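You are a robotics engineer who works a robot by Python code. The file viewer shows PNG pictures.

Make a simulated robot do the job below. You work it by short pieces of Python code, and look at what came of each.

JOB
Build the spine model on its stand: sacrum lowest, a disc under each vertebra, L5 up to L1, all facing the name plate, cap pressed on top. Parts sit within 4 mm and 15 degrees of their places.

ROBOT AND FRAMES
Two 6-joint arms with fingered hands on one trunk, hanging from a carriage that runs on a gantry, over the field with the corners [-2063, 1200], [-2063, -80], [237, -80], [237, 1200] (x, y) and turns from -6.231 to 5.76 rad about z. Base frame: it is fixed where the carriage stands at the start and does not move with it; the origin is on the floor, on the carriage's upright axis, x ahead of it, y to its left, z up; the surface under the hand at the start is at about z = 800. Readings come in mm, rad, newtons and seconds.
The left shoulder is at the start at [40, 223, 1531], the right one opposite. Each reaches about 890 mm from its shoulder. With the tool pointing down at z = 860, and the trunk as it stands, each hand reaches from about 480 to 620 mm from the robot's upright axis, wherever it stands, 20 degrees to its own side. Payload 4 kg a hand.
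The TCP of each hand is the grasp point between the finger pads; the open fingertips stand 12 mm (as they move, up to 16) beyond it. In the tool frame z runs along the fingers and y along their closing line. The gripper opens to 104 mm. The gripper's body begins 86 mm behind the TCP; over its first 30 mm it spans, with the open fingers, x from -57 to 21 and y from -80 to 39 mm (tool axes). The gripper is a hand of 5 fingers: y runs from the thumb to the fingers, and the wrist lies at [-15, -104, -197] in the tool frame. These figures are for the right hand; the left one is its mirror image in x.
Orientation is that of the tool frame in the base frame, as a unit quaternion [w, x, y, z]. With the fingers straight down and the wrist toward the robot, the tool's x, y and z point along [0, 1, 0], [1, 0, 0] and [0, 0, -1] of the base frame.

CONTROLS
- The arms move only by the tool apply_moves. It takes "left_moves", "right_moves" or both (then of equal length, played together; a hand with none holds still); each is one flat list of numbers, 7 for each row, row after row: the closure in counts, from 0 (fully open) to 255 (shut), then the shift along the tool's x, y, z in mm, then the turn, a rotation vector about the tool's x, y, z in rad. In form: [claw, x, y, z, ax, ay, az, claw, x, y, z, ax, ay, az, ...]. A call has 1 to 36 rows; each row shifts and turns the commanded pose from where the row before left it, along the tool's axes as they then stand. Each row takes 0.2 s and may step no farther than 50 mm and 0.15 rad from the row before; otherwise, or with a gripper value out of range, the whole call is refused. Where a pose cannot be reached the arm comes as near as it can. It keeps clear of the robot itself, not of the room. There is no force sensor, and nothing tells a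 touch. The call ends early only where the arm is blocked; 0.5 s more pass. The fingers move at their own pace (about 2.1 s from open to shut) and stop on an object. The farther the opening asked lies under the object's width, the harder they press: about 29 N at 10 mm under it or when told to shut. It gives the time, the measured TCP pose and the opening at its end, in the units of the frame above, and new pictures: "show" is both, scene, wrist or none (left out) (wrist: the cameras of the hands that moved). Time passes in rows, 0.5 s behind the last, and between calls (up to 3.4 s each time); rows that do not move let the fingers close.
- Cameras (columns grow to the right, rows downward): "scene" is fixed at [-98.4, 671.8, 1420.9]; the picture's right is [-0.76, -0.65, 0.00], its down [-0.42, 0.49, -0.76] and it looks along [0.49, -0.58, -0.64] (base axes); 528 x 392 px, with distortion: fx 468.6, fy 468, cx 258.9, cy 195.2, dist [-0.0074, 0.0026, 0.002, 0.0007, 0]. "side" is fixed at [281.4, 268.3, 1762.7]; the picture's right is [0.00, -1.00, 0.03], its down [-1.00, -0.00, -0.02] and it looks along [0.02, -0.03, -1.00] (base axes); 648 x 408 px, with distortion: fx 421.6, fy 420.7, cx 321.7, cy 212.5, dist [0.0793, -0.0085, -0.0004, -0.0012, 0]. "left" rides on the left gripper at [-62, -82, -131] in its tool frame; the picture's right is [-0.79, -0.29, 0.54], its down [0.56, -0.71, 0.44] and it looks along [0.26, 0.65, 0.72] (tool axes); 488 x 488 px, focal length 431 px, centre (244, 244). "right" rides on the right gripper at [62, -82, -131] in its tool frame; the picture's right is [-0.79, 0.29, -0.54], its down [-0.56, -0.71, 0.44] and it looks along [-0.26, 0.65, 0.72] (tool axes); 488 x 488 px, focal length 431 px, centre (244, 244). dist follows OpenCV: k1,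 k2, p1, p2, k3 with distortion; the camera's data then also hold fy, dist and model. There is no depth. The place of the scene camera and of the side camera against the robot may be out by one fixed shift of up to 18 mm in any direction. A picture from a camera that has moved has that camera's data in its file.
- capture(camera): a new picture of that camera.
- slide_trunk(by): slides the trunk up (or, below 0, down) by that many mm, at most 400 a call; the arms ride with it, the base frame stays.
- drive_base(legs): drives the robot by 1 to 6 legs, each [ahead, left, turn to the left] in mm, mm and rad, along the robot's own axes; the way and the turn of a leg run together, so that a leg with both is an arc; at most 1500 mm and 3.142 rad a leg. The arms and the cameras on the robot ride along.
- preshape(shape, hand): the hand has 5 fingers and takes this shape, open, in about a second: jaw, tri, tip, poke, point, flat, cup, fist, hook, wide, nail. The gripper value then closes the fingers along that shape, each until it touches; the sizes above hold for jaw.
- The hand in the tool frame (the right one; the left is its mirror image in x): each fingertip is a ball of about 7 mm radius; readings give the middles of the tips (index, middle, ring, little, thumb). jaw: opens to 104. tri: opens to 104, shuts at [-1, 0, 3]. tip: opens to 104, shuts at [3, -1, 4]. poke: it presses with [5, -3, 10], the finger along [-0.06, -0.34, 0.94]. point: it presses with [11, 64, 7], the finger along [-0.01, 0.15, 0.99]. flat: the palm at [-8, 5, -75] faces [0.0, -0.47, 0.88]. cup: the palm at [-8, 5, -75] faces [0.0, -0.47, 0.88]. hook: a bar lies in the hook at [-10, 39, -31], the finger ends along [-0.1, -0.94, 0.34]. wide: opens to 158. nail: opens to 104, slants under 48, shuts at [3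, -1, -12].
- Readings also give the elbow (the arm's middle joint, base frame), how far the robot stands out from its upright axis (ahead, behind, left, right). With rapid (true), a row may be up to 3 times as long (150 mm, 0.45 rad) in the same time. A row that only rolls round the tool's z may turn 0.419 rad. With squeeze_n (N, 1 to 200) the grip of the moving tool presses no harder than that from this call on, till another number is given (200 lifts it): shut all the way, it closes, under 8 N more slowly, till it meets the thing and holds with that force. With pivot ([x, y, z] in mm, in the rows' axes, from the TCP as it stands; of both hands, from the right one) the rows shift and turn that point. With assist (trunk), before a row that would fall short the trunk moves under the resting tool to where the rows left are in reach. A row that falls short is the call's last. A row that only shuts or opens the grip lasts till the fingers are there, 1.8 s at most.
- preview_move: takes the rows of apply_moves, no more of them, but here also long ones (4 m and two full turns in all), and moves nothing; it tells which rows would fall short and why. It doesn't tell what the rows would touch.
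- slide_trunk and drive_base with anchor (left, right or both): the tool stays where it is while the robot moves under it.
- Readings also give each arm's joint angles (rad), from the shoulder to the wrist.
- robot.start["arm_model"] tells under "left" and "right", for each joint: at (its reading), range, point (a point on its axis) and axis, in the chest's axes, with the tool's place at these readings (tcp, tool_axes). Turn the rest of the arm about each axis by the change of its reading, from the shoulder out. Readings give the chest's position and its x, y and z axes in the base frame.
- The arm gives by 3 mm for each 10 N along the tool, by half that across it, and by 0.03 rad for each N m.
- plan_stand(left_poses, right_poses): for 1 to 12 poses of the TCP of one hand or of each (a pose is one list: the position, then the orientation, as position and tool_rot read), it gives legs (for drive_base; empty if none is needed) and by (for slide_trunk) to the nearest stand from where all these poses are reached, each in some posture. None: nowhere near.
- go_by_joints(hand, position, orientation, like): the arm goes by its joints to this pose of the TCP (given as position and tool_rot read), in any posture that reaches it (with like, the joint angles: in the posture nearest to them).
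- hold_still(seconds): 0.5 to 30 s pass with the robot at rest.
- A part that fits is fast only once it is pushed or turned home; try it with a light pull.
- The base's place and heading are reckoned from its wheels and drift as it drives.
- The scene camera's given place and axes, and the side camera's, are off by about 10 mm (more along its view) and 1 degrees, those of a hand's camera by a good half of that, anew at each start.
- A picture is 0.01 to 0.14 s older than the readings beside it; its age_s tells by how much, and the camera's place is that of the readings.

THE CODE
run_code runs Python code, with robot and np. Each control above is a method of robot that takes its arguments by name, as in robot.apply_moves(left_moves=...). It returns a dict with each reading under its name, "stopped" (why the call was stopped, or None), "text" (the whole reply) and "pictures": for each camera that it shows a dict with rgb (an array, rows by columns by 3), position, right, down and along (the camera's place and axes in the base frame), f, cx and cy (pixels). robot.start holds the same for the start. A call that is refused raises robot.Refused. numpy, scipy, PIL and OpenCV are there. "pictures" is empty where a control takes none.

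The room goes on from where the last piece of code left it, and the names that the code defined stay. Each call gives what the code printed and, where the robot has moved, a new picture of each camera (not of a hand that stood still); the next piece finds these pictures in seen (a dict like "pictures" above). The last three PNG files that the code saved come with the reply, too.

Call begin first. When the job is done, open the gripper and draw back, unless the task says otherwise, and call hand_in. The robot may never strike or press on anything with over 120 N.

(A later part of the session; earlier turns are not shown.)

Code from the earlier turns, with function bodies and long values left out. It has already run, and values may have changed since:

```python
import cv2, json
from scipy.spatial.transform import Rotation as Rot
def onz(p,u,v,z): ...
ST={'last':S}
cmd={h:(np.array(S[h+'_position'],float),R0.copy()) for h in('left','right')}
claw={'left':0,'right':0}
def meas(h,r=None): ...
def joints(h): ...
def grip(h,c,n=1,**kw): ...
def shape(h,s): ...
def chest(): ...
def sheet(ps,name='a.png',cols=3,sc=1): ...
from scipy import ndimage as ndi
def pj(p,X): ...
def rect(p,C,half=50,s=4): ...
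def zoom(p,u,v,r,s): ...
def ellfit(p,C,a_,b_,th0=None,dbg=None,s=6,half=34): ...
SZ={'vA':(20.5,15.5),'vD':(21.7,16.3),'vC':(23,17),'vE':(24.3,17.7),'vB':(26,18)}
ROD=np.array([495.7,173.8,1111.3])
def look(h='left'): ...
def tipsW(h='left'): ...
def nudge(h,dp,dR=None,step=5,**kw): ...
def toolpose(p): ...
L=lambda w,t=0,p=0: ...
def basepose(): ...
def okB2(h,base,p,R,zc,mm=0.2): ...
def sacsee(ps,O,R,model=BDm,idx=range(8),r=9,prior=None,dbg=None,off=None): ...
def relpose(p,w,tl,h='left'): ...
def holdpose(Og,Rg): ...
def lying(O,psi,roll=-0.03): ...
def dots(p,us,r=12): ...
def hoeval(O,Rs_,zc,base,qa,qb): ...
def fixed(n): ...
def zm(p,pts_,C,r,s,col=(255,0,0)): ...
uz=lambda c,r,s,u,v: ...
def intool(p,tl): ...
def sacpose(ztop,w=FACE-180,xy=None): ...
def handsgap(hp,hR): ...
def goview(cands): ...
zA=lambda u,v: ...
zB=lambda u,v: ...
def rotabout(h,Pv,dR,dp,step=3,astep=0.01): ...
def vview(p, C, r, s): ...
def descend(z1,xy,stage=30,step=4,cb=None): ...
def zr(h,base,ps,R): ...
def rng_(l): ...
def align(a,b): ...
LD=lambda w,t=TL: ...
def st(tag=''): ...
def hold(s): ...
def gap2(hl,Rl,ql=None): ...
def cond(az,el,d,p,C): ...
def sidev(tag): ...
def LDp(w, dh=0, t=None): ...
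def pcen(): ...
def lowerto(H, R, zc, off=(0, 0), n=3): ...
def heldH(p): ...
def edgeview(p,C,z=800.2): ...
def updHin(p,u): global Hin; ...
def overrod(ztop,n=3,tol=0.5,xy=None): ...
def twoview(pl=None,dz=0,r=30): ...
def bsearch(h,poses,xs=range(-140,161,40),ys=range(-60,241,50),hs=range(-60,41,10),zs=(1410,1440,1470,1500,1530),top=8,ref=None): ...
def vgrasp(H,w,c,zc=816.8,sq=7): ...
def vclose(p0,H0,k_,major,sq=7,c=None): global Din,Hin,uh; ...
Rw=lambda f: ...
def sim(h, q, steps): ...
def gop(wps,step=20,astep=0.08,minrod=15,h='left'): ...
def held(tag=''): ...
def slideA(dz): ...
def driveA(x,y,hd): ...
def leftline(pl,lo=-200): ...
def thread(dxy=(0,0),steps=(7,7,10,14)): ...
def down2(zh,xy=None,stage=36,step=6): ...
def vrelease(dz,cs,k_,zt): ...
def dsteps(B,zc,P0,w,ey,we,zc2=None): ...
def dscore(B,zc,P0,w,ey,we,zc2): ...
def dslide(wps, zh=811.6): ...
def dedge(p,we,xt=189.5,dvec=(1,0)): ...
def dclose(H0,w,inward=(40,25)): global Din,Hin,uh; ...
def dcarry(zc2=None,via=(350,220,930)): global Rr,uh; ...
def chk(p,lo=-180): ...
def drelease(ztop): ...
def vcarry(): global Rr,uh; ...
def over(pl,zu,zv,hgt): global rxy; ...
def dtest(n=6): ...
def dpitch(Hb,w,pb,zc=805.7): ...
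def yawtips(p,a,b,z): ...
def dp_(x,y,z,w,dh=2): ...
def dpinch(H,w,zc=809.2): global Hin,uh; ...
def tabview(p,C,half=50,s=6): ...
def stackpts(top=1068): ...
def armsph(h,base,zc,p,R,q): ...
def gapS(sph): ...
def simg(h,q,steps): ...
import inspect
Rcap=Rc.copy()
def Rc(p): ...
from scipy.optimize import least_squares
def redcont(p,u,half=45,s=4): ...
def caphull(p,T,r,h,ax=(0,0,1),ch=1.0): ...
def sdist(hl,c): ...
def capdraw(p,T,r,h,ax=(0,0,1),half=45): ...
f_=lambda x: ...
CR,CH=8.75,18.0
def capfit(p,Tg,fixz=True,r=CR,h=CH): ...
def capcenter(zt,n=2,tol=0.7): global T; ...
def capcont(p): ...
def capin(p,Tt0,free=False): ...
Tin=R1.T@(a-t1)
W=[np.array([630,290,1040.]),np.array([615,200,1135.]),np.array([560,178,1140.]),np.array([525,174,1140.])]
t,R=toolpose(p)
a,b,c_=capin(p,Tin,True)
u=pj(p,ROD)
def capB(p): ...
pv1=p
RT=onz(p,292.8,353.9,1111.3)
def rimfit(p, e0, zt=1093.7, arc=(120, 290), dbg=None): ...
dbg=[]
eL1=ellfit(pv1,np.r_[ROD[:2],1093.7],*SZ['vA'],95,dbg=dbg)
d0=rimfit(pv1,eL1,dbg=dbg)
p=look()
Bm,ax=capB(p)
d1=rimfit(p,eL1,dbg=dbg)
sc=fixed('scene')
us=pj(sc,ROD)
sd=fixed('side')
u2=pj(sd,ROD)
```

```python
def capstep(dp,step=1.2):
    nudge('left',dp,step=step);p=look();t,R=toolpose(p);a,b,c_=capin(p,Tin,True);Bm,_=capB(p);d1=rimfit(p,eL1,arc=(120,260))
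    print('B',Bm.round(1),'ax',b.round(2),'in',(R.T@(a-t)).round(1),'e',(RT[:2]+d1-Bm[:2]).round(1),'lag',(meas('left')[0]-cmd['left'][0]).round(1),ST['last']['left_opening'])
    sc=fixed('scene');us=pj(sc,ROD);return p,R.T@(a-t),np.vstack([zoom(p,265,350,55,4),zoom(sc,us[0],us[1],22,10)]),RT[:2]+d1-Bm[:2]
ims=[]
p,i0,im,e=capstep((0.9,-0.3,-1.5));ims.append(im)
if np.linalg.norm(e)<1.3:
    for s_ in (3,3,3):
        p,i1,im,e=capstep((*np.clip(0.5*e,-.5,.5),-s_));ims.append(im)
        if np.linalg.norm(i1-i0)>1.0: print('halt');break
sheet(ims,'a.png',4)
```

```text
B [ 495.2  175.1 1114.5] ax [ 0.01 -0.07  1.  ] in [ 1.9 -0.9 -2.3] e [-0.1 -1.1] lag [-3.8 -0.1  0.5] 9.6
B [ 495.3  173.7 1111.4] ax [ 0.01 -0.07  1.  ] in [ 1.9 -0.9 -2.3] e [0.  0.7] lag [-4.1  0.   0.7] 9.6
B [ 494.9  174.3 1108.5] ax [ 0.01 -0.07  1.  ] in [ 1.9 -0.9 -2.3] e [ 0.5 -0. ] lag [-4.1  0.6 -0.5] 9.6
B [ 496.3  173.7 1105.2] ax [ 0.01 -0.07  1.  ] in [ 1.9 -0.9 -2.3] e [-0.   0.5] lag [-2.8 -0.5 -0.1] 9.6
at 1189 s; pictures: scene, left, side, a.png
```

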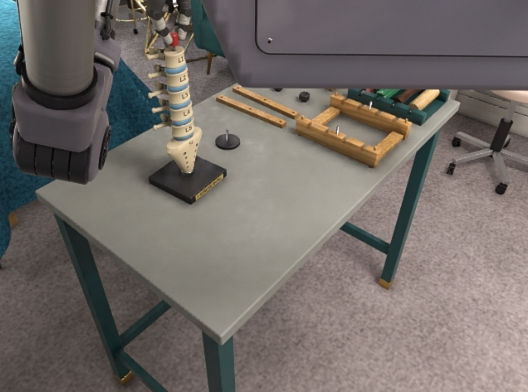

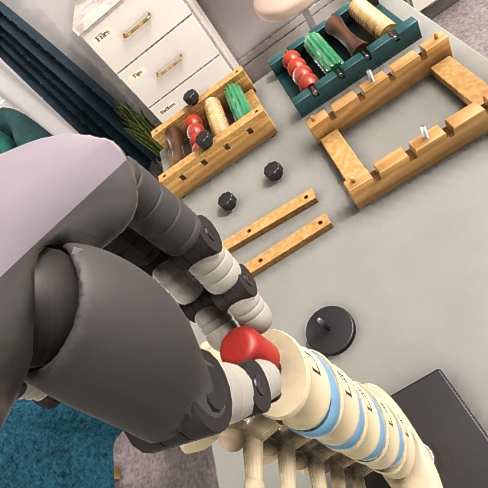

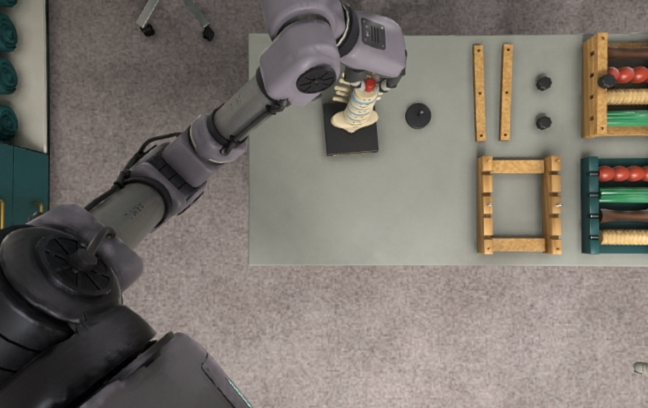

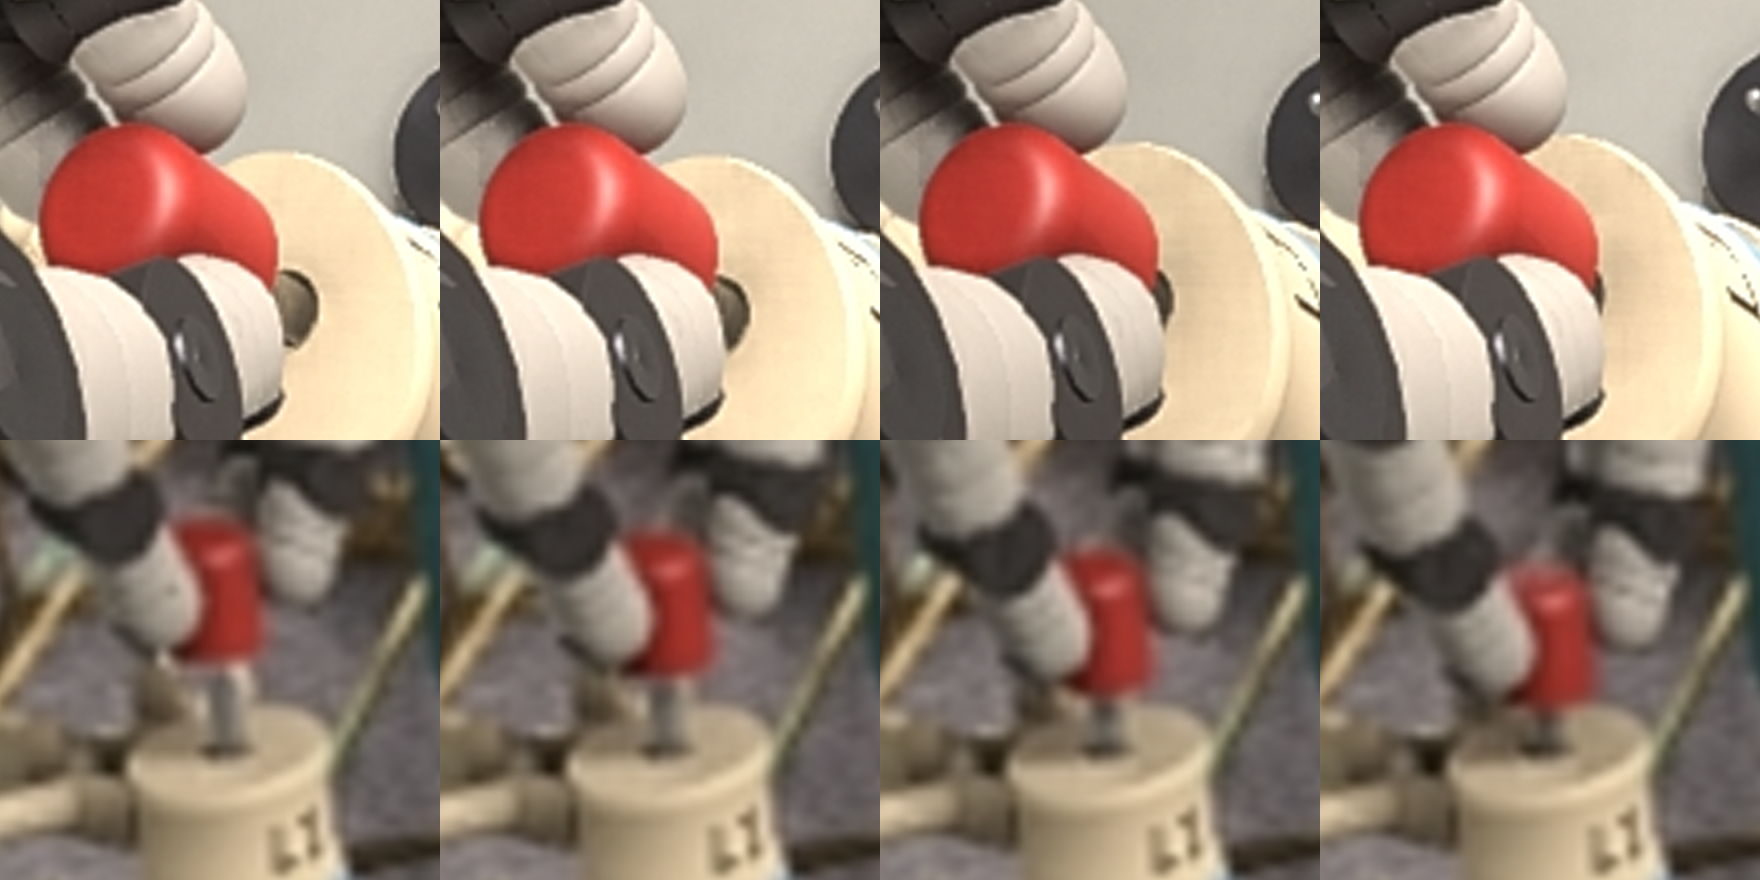

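```python
ims=[]
for s_ in (2.5,2.5,2.5,2):
    p,i1,im,e=capstep((*np.clip(0.4*e,-.4,.4),-s_));ims.append(im)
    if np.linalg.norm(i1-i0)>0.9: print('halt');break
sheet(ims,'a.png',4);print(tipsW()[[0,1,4]].round(1))
```

```text
B [ 495.3  173.  1103.4] ax [ 0.02 -0.07  1.  ] in [ 2.  -0.9 -2.3] e [0.1 0.2] lag [-4.3 -1.4  0.9] 9.6
B [ 495.4  174.3 1100.2] ax [ 0.02 -0.04  1.  ] in [ 1.9 -0.9 -2.3] e [ 1.3 -1.1] lag [-3.9  0.7 -0.1] 9.5
B [ 496.1  173.4 1098. ] ax [ 0.07 -0.06  1.  ] in [ 2.4 -1.1 -2.3] e [ 1.7 -1. ] lag [-2.5 -1.   0.6] 9.5
B [ 496.1  173.3 1096.2] ax [ 0.07 -0.05  1.  ] in [ 2.4 -1.1 -2.3] e [ 1.3 -0.3] lag [-3.8 -0.1  0.3] 9.5
[[ 488.4  162.8 1108.6]
 [ 504.8  161.9 1107.9]
 [ 493.6  187.9 1108.3]]
at 1193 s; pictures: scene, left, side, a.png
```

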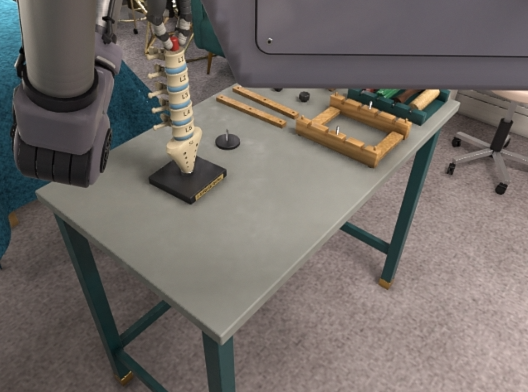

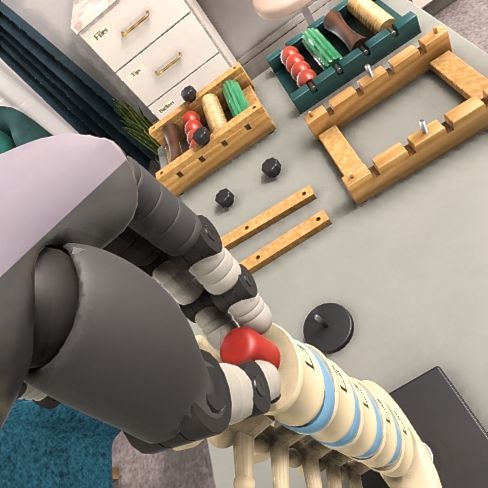

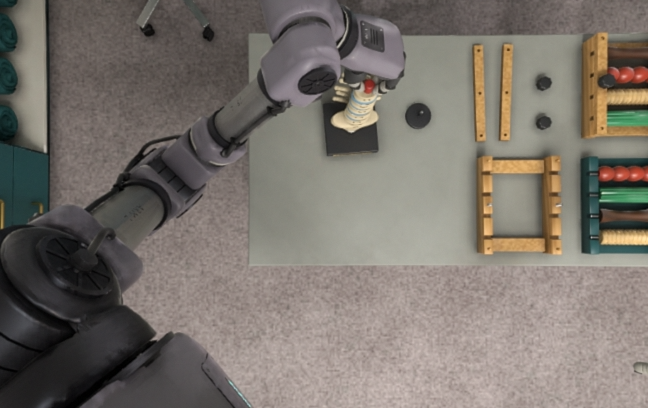

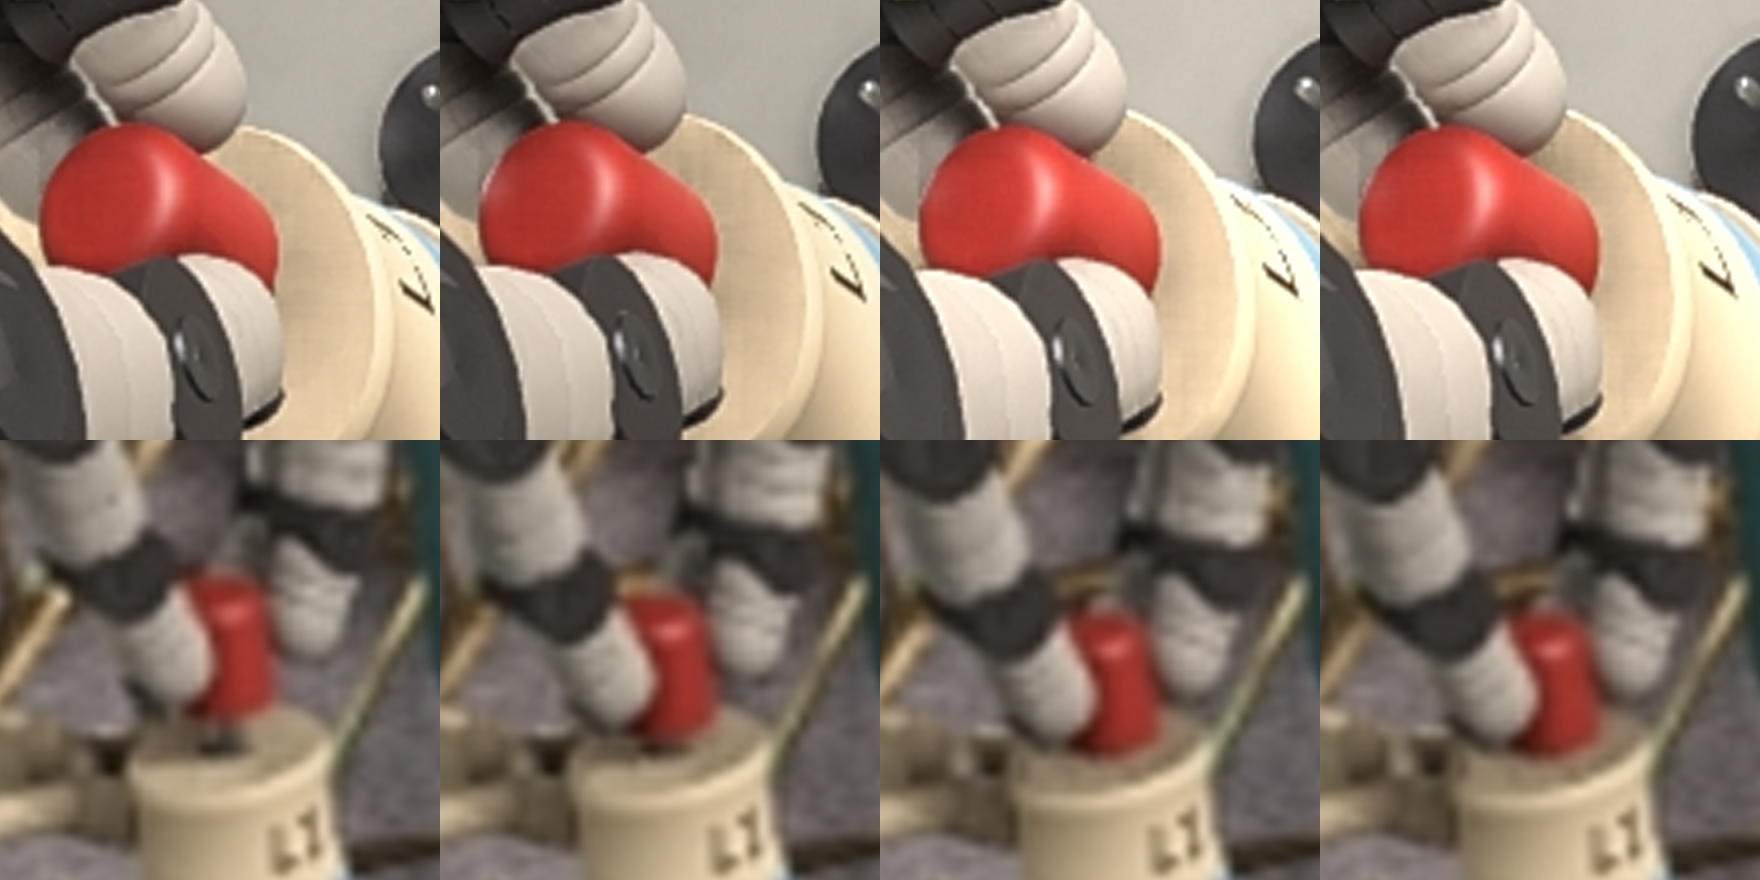

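```python
ims=[]
p,i1,im,e=capstep((0,0,-2));ims.append(im)
grip('left',205,2);grip('left',175,2);print(ST['last']['left_opening'])
pr=look();Tt=np.array([496,174.3,1113.]);
def capfree(p,Tg,r=CR,h=CH):
    c=redcont(p,pj(p,Tg-[0,0,h/2]))[0][::3]
    g=least_squares(lambda x:sdist(caphull(p,x,r,h)[0],c),Tg,loss='cauchy',f_scale=0.4);return g.x,np.median(np.abs(g.fun))
print(capfree(pr,Tt))
sc=fixed('scene');us=pj(sc,ROD);ims.append(np.vstack([zoom(pr,265,350,55,4),zoom(sc,us[0],us[1],22,10)]))
nudge('left',(0,0,22),step=4);pr2=look();print(capfree(pr2,Tt));u=pj(pr2,Tt-[0,0,10])
scA=fixed('scene');ims.append(np.vstack([zoom(pr2,u[0],u[1],55,4),zoom(scA,us[0],us[1],22,10)]))
sheet(ims,'a.png',4)
```

```text
B [ 496.5  173.2 1095.7] ax [ 0.06 -0.07  1.  ] in [ 2.3 -0.6 -2.3] e [0.8 0.2] lag [-3.  -0.3  1.8] 8.5
30.5
(array([ 496.21533765,  174.5622125 , 1114.67107318]), np.float64(0.21002142951297742))
(array([ 496.26553486,  173.26465386, 1114.63933065]), np.float64(0.1709899868079816))
at 1198 s; pictures: scene, left, side, a.png
```

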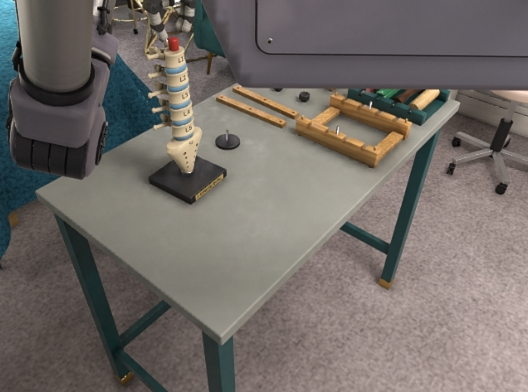

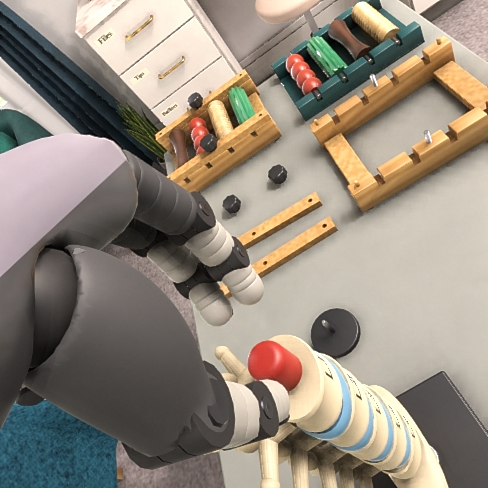

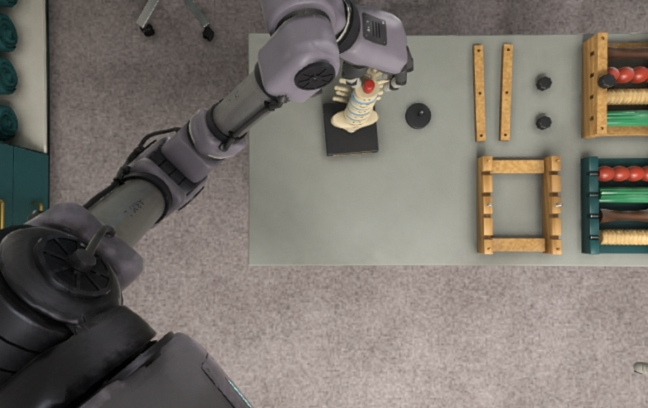

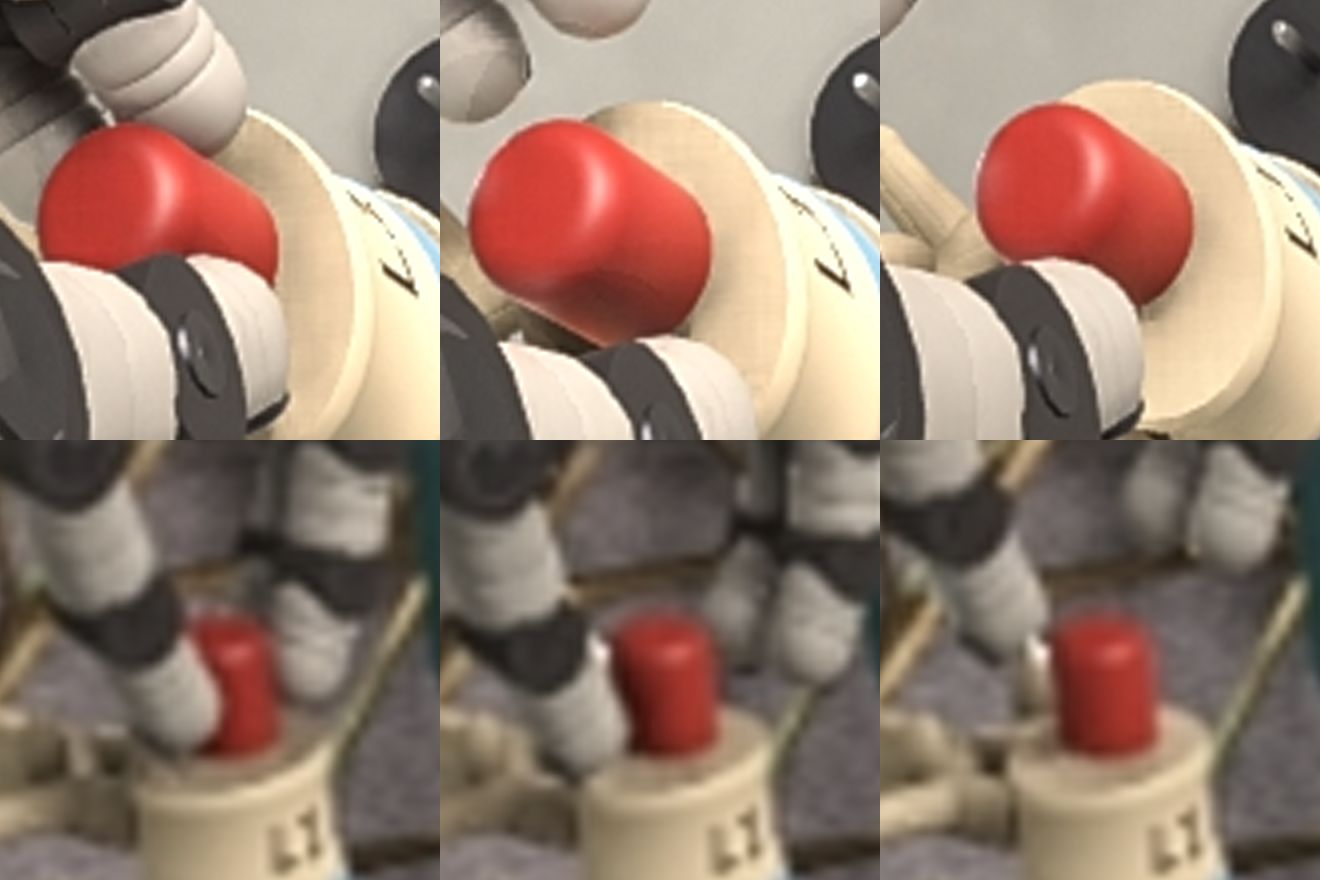

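```python
gop([(cmd['left'][0]+[0,0,14],None)],step=5,minrod=-5)
shape('left','poke');print(ST['last']['left_fingertips'],claw,meas('left')[0].round(1))
Bb=np.array(basepose());zz=chest()[0][2];fd=np.array([0.06,-0.34,0.94])
for w in (-88,-100):
  for tl in (0,4):
    for pt in (-20,-10,0,10,20):
        R=L(w,tl,pt);top=np.array([496.2,174,1114.6]);pp=top-R@np.array([-5.3,0,10.5])
        o,q=simg('left',joints('left'),[(Bb,zz,cmd['left'][0],cmd['left'][1]),(Bb,zz,pp+[0,0,20],R),(Bb,zz,pp-[0,0,12],R)])
        print(w,tl,pt,(R@fd).round(2),o.min(1))
```

```text
[[-6.0, 5.3, 5.2], [10.4, -2.7, -45.2], [25.8, -7.3, -51.8], [42.1, -10.2, -55.2], [-9.9, -0.1, -37.8]] {'left': 0, 'right': 0} [ 496.4  172.1 1145.3]
-88 0 -20 [ 0.06  0.   -1.  ] [  -0.      0.19    0.23    0.41   60.03  271.06 -680.76]
-88 0 -10 [ 0.05  0.17 -0.98] [  -0.      0.21    0.23    0.37   59.84  265.96 -615.29]
-88 0 0 [ 0.05  0.34 -0.94] [  -0.      0.2     0.24    0.25   59.89  255.54 -549.33]
-88 0 10 [ 0.04  0.5  -0.87] [  -0.06    0.      0.24    0.1    60.18  259.43 -530.53]
-88 0 20 [ 0.04  0.64 -0.77] [  -0.26    0.      0.25   -0.02   60.69  265.17 -512.25]
-88 4 -20 [-0.01 -0.   -1.  ] [  -0.      0.21    0.23    0.43   60.14  273.04 -686.43]
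-88 4 -10 [-0.01  0.17 -0.99] [  -0.      0.24    0.24    0.38   59.95  269.97 -623.4 ]
-88 4 0 [-0.02  0.34 -0.94] [  -0.      0.22    0.25    0.31   60.    261.98 -555.39]
-88 4 10 [-0.02  0.5  -0.87] [  -0.05    0.      0.25    0.16   60.29  263.41 -533.93]
-88 4 20 [-0.02  0.64 -0.77] [  -0.28    0.      0.25    0.03   60.8   266.76 -515.78]
-100 0 -20 [ 0.06 -0.01 -1.  ] [  -0.      0.25    0.24    0.44   60.05  275.9  -683.81]
-100 0 -10 [ 0.09  0.16 -0.98] [  -0.      0.27    0.25    0.39   59.84  271.9  -621.13]
-100 0 0 [ 0.12  0.32 -0.94] [  -0.      0.19    0.25    0.32   59.87  265.17 -552.23]
-100 0 10 [ 0.15  0.48 -0.87] [  -0.1     0.      0.25    0.14   60.14  264.07 -532.64]
-100 0 20 [ 0.17  0.62 -0.77] [  -0.3     0.      0.25   -0.01   60.64  266.38 -521.41]
-100 4 -20 [-0.01 -0.   -1.  ] [  -0.      0.26    0.25    0.45   60.15  277.64 -681.52]
-100 4 -10 [ 0.02  0.17 -0.99] [  -0.      0.27    0.25    0.4    59.95  273.7  -621.68]
-100 4 0 [ 0.05  0.34 -0.94] [  -0.      0.2     0.25    0.35   59.98  270.8  -554.25]
-100 4 10 [ 0.09  0.49 -0.87] [  -0.1     0.      0.25    0.18   60.24  268.97 -534.92]
-100 4 20 [ 0.12  0.63 -0.77] [  -0.33    0.      0.25    0.03   60.74  267.74 -523.4 ]
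at 1200 s; pictures: scene, left, side
```

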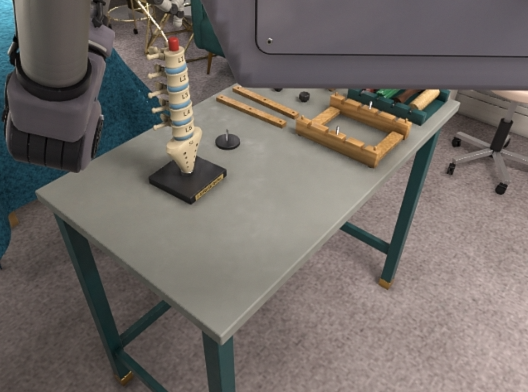

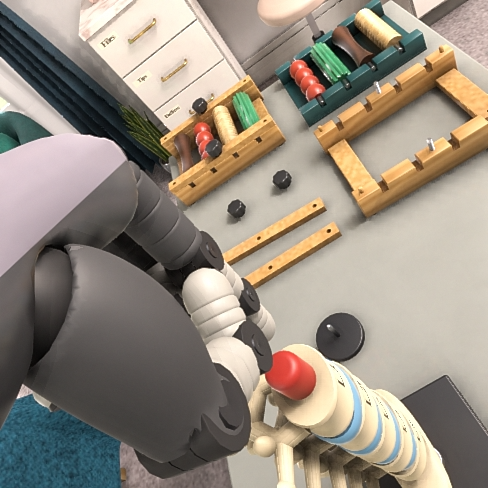

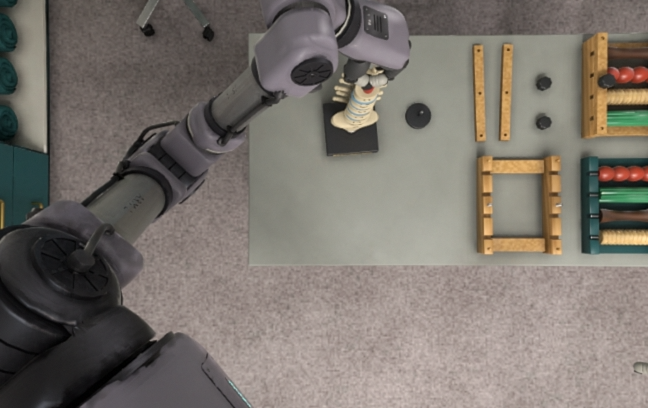

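```python
grip('left',0,3,squeeze_n=200);print(ST['last']['left_fingertips'])
Rp=L(-92,4,-15);tipc=np.array(ST['last']['left_fingertips'][0]);top=np.array([496.1,174,1114.6])
gop([(top+[0,0,24]-Rp@tipc,Rp)],step=5,astep=0.04,minrod=-5)
p=look();t,R=toolpose(p);print((t+R@tipc).round(1),capfree(p,top))
nudge('left',top+[0,0,16]-(t+R@tipc),step=3)
p=look();t,R=toolpose(p);Tc,res=capfree(p,top);print((t+R@tipc).round(1),Tc.round(1),res,ST['last']['left_fingertips'])
u=pj(p,top);sc=fixed('scene');sd=fixed('side');u2=pj(sd,ROD)
sheet([zoom(p,u[0],u[1],55,4),zoom(sc,us[0],us[1],22,10),zoom(sd,u2[0],u2[1],22,10)],'a.png',3)
```

```text
[[-4.8, -1.2, 2.5], [9.9, -4.0, -47.0], [25.8, -6.5, -55.1], [41.5, -9.9, -61.6], [-6.2, -2.8, -41.2]]
[ 492.   174.8 1139.3] (array([ 494.5140271 ,  176.99616111, 1118.04586363]), np.float64(1.4856633974985982))
[ 495.6  173.5 1131. ] [ 495.7  173.5 1114.3] 1.0762353596346088 [[-4.8, -1.2, 2.5], [9.9, -4.0, -47.0], [25.8, -6.5, -55.1], [41.5, -9.9, -61.6], [-6.2, -2.8, -41.2]]
at 1204 s; pictures: scene, left, side, a.png
```

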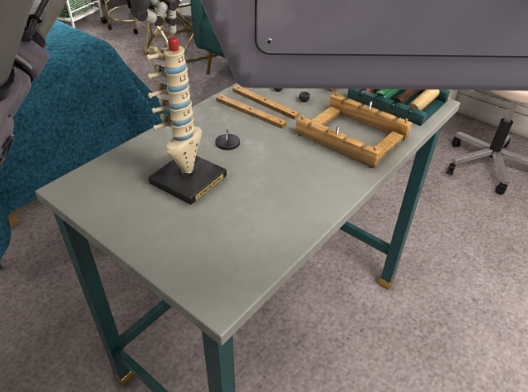

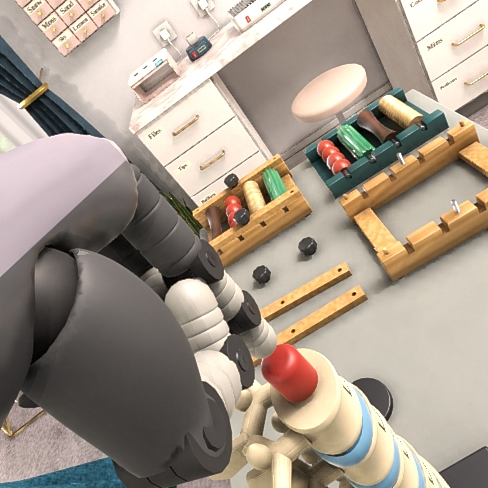

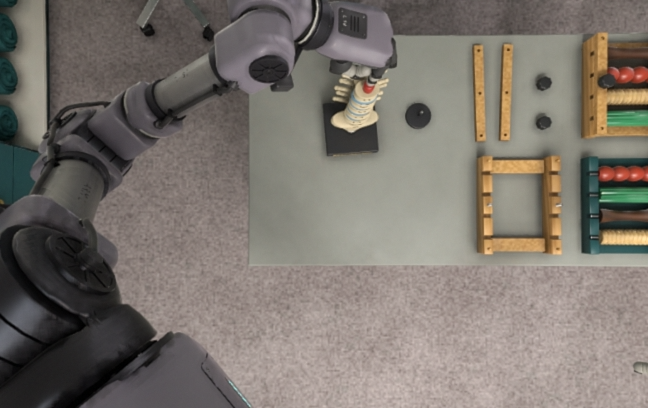

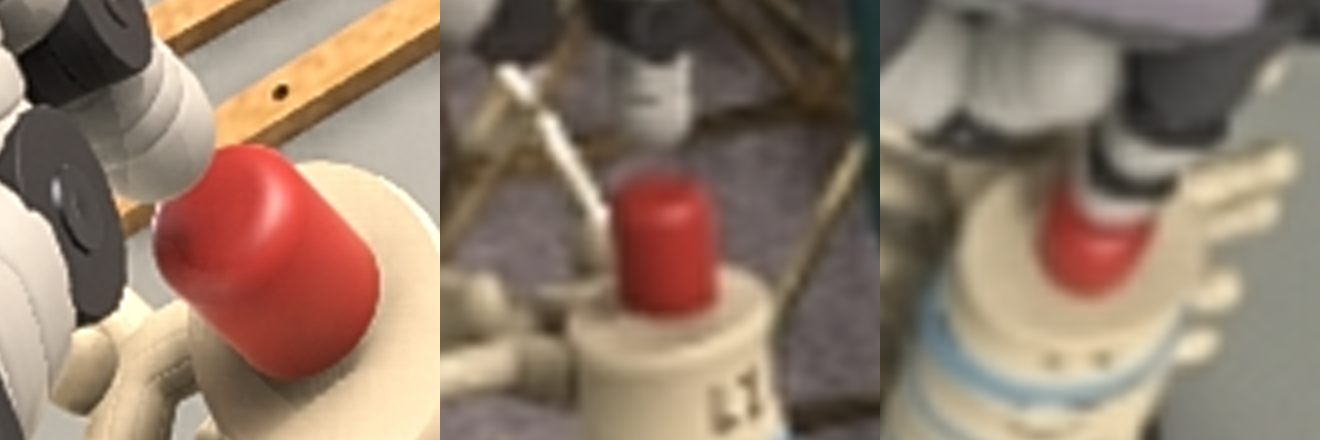

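```python
def redbox(sc):
    im=sc['rgb'][28:60,160:190].astype(np.float32);r=np.clip((im[...,0]-0.5*(im[...,1]+im[...,2]))/(im[...,0]+25)-0.25,0,0.25)
    col=r[:,12:17].mean(1);yy=np.arange(28,60);w_=np.clip(col/0.25,0,1)
    return round(float((w_*yy).sum()/w_.sum()),2),round(float(w_.sum()),2)
pre=p;scpre=sc;print(redbox(sc));lag0=meas('left')[0]-cmd['left'][0];ims=[]
for s_ in (7,2,2,2,2,2):
    nudge('left',(0,0,-s_),step=1.5);p=look();sc=fixed('scene');lg=meas('left')[0]-cmd['left'][0]-lag0
    print('tip',tipsW()[0].round(1),'give',lg.round(1),ST['last']['left_fingertips'][0],redbox(sc),ST['last']['stopped']);u=pj(p,top-[0,0,8])
    ims.append(np.vstack([zoom(p,u[0],u[1],40,4),zoom(sc,us[0],us[1],16,10)]))
    if lg[2]>8 or np.hypot(*(tipsW()[0]-top)[:2])>4.5:print('halt');break
sheet(ims,'a.png',6)
```

```text
(43.72, 14.07)
tip [ 497.5  174.6 1123.5] give [ 2.   1.  -1.3] [-4.8, -1.2, 2.5] (44.05, 13.39) None
tip [ 497.6  174.3 1123. ] give [2.1 0.7 0.2] [-4.8, -1.2, 2.5] (44.19, 13.1) None
tip [ 497.9  173.1 1122.6] give [ 2.4 -0.5  1.8] [-4.8, -1.2, 2.5] (44.19, 13.13) None
tip [ 497.9  173.1 1122.7] give [ 2.4 -0.5  3.9] [-4.8, -1.2, 2.5] (44.15, 13.17) None
tip [ 497.1  174.  1121.2] give [ 2.4 -0.9  5.3] [-5.6, -2.7, 3.1] (44.19, 13.11) None
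STOP None [-2.2 -0.6  9.7] time: 1209.0
left_position: [503.0, 172.0, 1125.0]
left_tool_rot: [0.136, 0.99, -0.014, -0.036]
left_opening: 0.0
left_shape: poke
left_fingertips: [[-4.9, -0.9, 3.1], [9.9, -4.0, -47.0], [25.8, -6.5, -55.1], [41.5, -9.9, -61.6], [-6.2, -2.8, -41.2]]
left_joint angles: [-0.012, 0.579, 0.0, 2.231, 1.016, -1.234, -0.272]
left_elbow: [371.7, 578.4, 1165.8]
right_position: [128.9, -220.1, 1177.1]
right_tool_rot: [-0.138, 0.813, 0.52, 0.222]
right_opening: 103.5
right_shape: tri
right_fingertips: [[10.8, 57.6, 2.8], [-10.2, 59.3, 3.9], [-26.4, -6.5, -56.6], [-41.5, -10.6, -62.4], [-0.3, -59.4, 1.8]]
right_joint angles: [0.396, 0.607, 0.0, 1.85, 1.264, -1.569, 0.124]
right_elbow: [-191.3, -43.0, 1206.0]
left joints allow a turn about the tool's z of: [1.222, -1.222]
trunk travel left (down, up): [-711.0, 89.0]
robot x, y, heading: [13.8, 365.2, -0.868]
stands out: [603.0, 94.0, 487.0, 490.0]
chest position: [16.2, 363.5, 1456.1]
chest axes: [[0.6456, -0.7637, 0.0006], [0.7637, 0.6456, 0.0008], [-0.001, -0.0001, 1.0]]
Traceback (most recent call last):
  File "code247", line 7, in <module>
    nudge('left',(0,0,-s_),step=1.5);p=look();sc=fixed('scene');lg=meas('left')[0]-cmd['left'][0]-lag0
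    ~~~~~^^^^^^^^^^^^^^^^^^^^^^^^^^^
  File "code36", line 4, in nudge
    return run(h,plan(h,[(p+np.array(dp,float),R1)],step,0.03),**kw)
  File "code6", line 62, in run
    print('STOP',r['stopped'],e.round(1),r['text']);cmd[h]=(pm,Rm);raise RuntimeError('stopped')
                                                                   ^^^^^^^^^^^^^^^^^^^^^^^^^^^^^
RuntimeError: stopped
at 1209 s; pictures: scene, left, side
```

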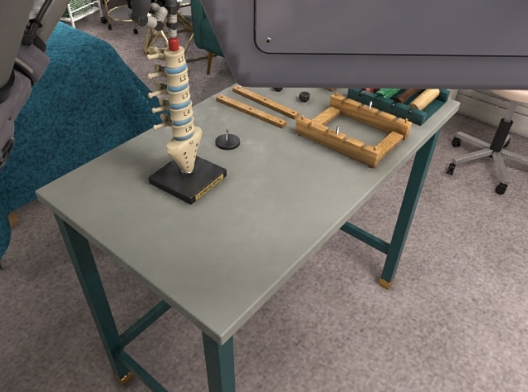

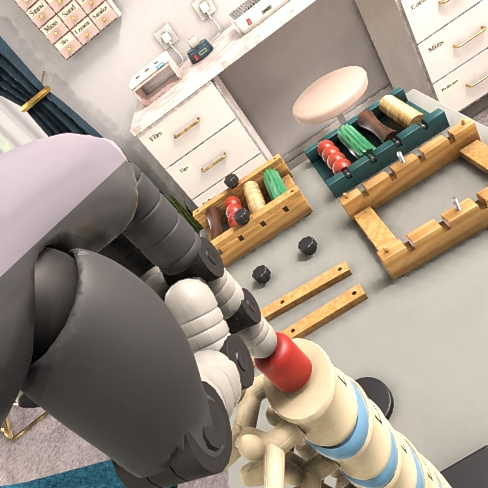

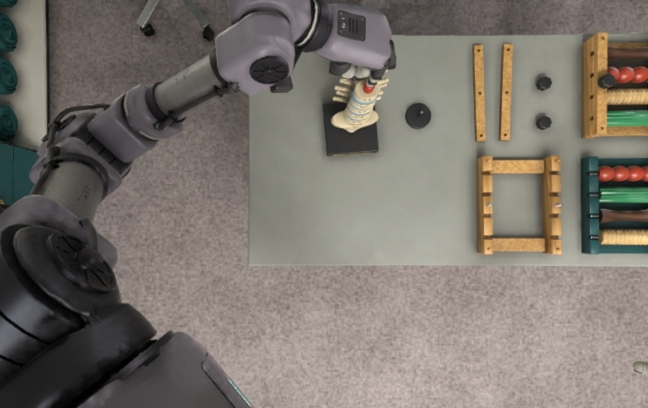

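```python
cmd['left']=(cmd['left'][0]-np.array([-2.2,-0.6,9.7]),Rp)
ppress=look();scp=fixed('scene');print(redbox(scp))
nudge('left',(0,0,17),step=3)
p=look();sc=fixed('scene');print(redbox(sc),tipsW()[0].round(1),(meas('left')[0]-cmd['left'][0]).round(1))
def cm(p,s):
    u=pj(p,top-[0,0,12]);return np.vstack([zoom(p,u[0],u[1],50,5),zoom(s,us[0],us[1],18,14)[:500,:500]])
sheet([cm(pre,scpre),cm(ppress,scp),cm(p,sc)],'a.png',3);post=p
```

```text
(44.12, 13.19)
(43.63, 14.23) [ 497.2  173.3 1130.1] [-3.3  1.5  0.2]
at 1211 s; pictures: scene, left, side, a.png
```

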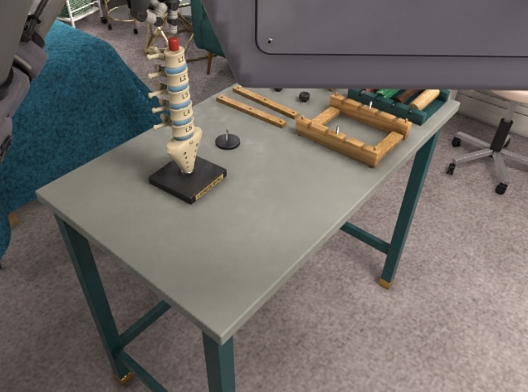

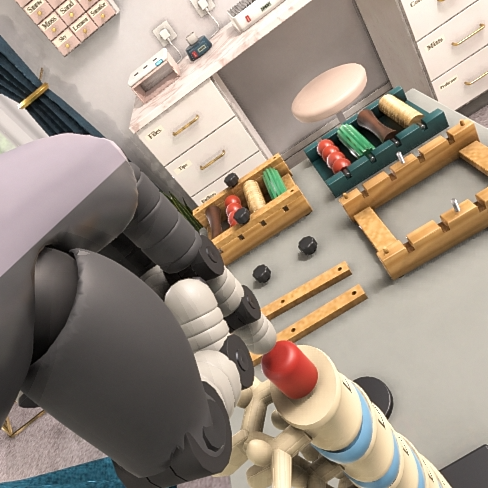

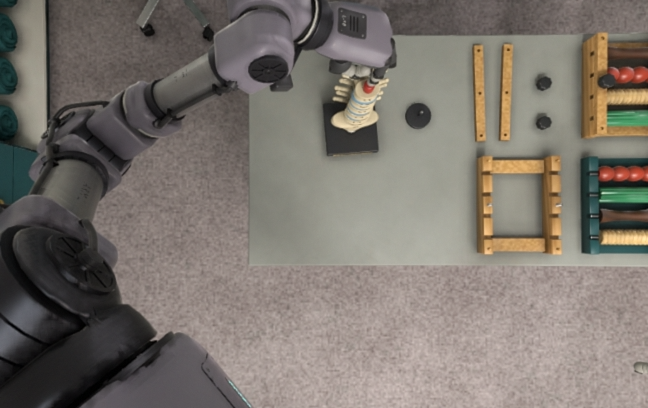

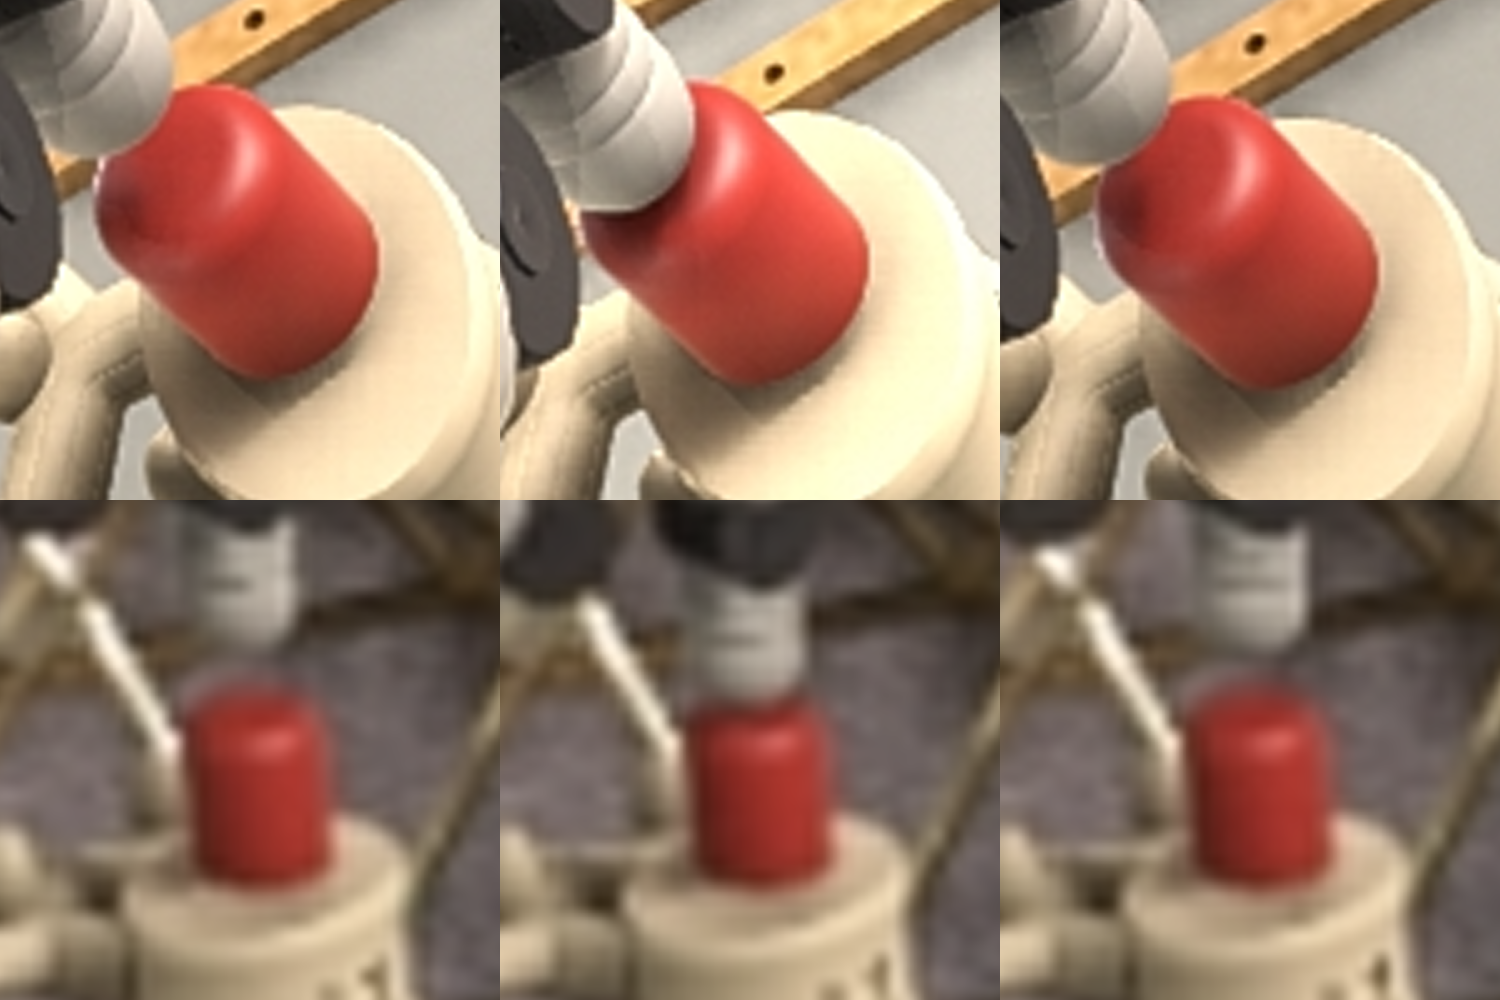

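```python
gop([(cmd['left'][0]+[0,0,10],None),(np.array([499,174,1148.]),Rcap)],step=5,astep=0.04,minrod=-5)
shape('left','tri');grip('left',0,3);grip('left',170,3,squeeze_n=2);print(ST['last']['left_opening'],ST['last']['left_fingertips'])
T=np.array([496.1,173.9,1114.6])
p=capcenter(1124,n=1);p=capcenter(1113,n=1);p=capcenter(1109,n=2,tol=0.8);print(tipsW()[[0,1,4]].round(1))
sc=fixed('scene');sheet([zoom(p,265,345,70,4),zoom(sc,us[0],us[1],22,12)],'a.png',2)
```

```text
35.0 [[-8.0, 25.0, 3.7], [10.4, 24.7, 4.2], [25.5, -7.8, -54.5], [42.3, -9.7, -61.8], [0.2, -25.1, 2.5]]
[ 496.6  174.8 1114.6] 0.12 e [ -1.6  -1.4 -20.1]
[ 496.3  174.4 1114.6] 0.16 e [ 0.6 -1.  -0.7]
[ 496.3  174.4 1114.6] 0.19 e [  0.6  -1.  -11.7]
[ 496.6  172.4 1114.6] 0.19 e [-0.2  0.4  0.2]
[ 496.6  172.4 1114.6] 0.22 e [-0.2  0.4 -3.8]
[ 495.5  174.1 1114.6] 0.16 e [-0.4  0.5 -0.1]
[[ 487.1  149.3 1109. ]
 [ 505.6  149.3 1107.8]
 [ 493.8  198.7 1110. ]]
at 1220 s; pictures: scene, left, side, a.png
```

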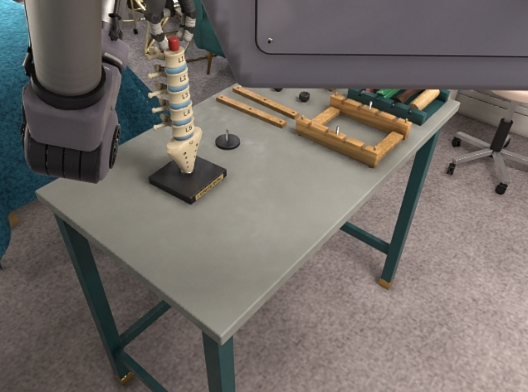

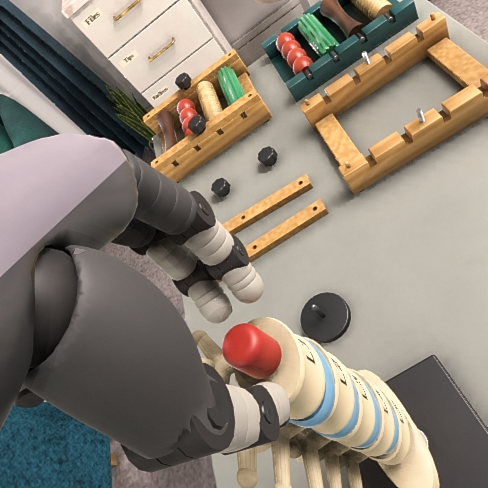

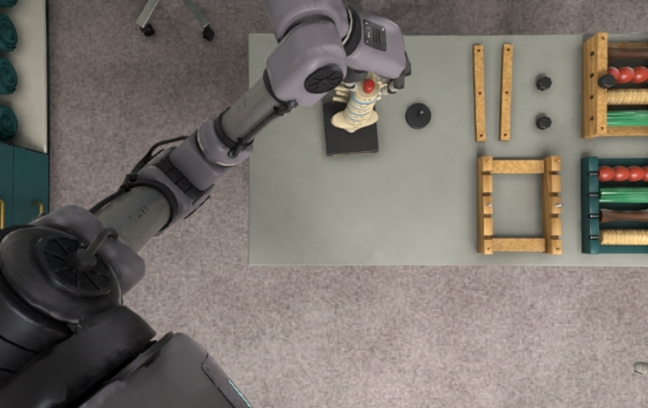

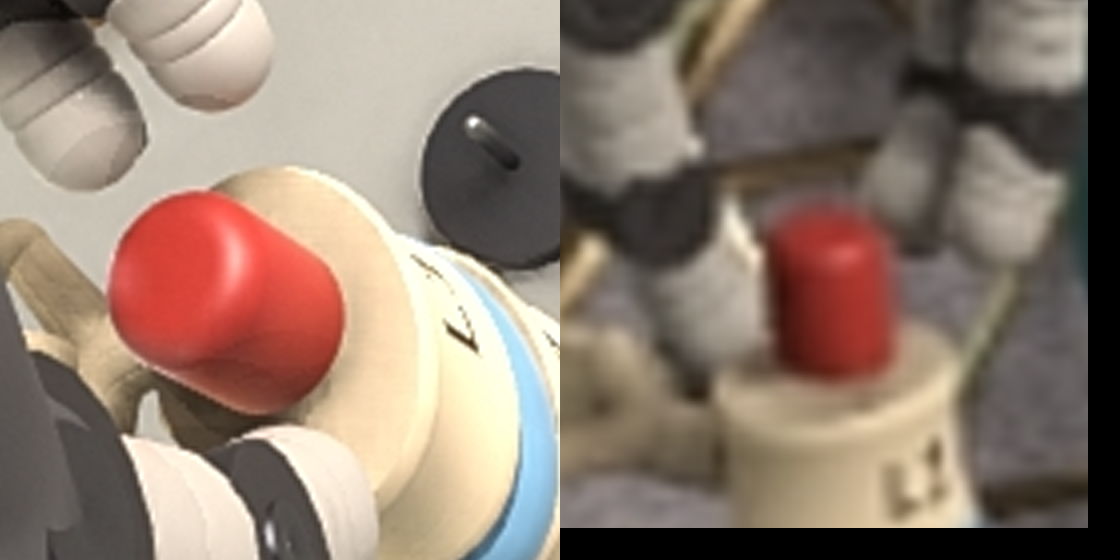

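```python
nudge('left',(0,0,-2),step=1.5)
grip('left',255,6,squeeze_n=2);print(ST['last']['left_opening'],ST['last']['left_fingertips'])
ims=[]
def shot():
    p=look();sc=fixed('scene');print(tipsW()[[0,1,4],2].round(1),ST['last']['left_opening'],redbox(sc));ims.append(np.vstack([zoom(p,265,350,55,4),zoom(sc,us[0],us[1],22,10)]))
shot()
nudge('left',(0,0,2.5),step=1);shot()
nudge('left',(0,0,2.5),step=1);shot()
sheet(ims,'a.png',4)
```

```text
9.4 [[-6.3, 10.6, 3.3], [10.3, 10.7, 3.7], [26.1, -7.0, -58.3], [42.2, -8.8, -64.3], [0.1, -15.3, 3.2]]
[1109.1 1107.9 1108.9] 9.4 (43.6, 13.55)
[1106.8 1107.1 1108.1] 9.5 (43.67, 13.52)
[1110.4 1110.7 1111.7] 9.3 (43.74, 13.59)
at 1225 s; pictures: scene, left, side, a.png
```

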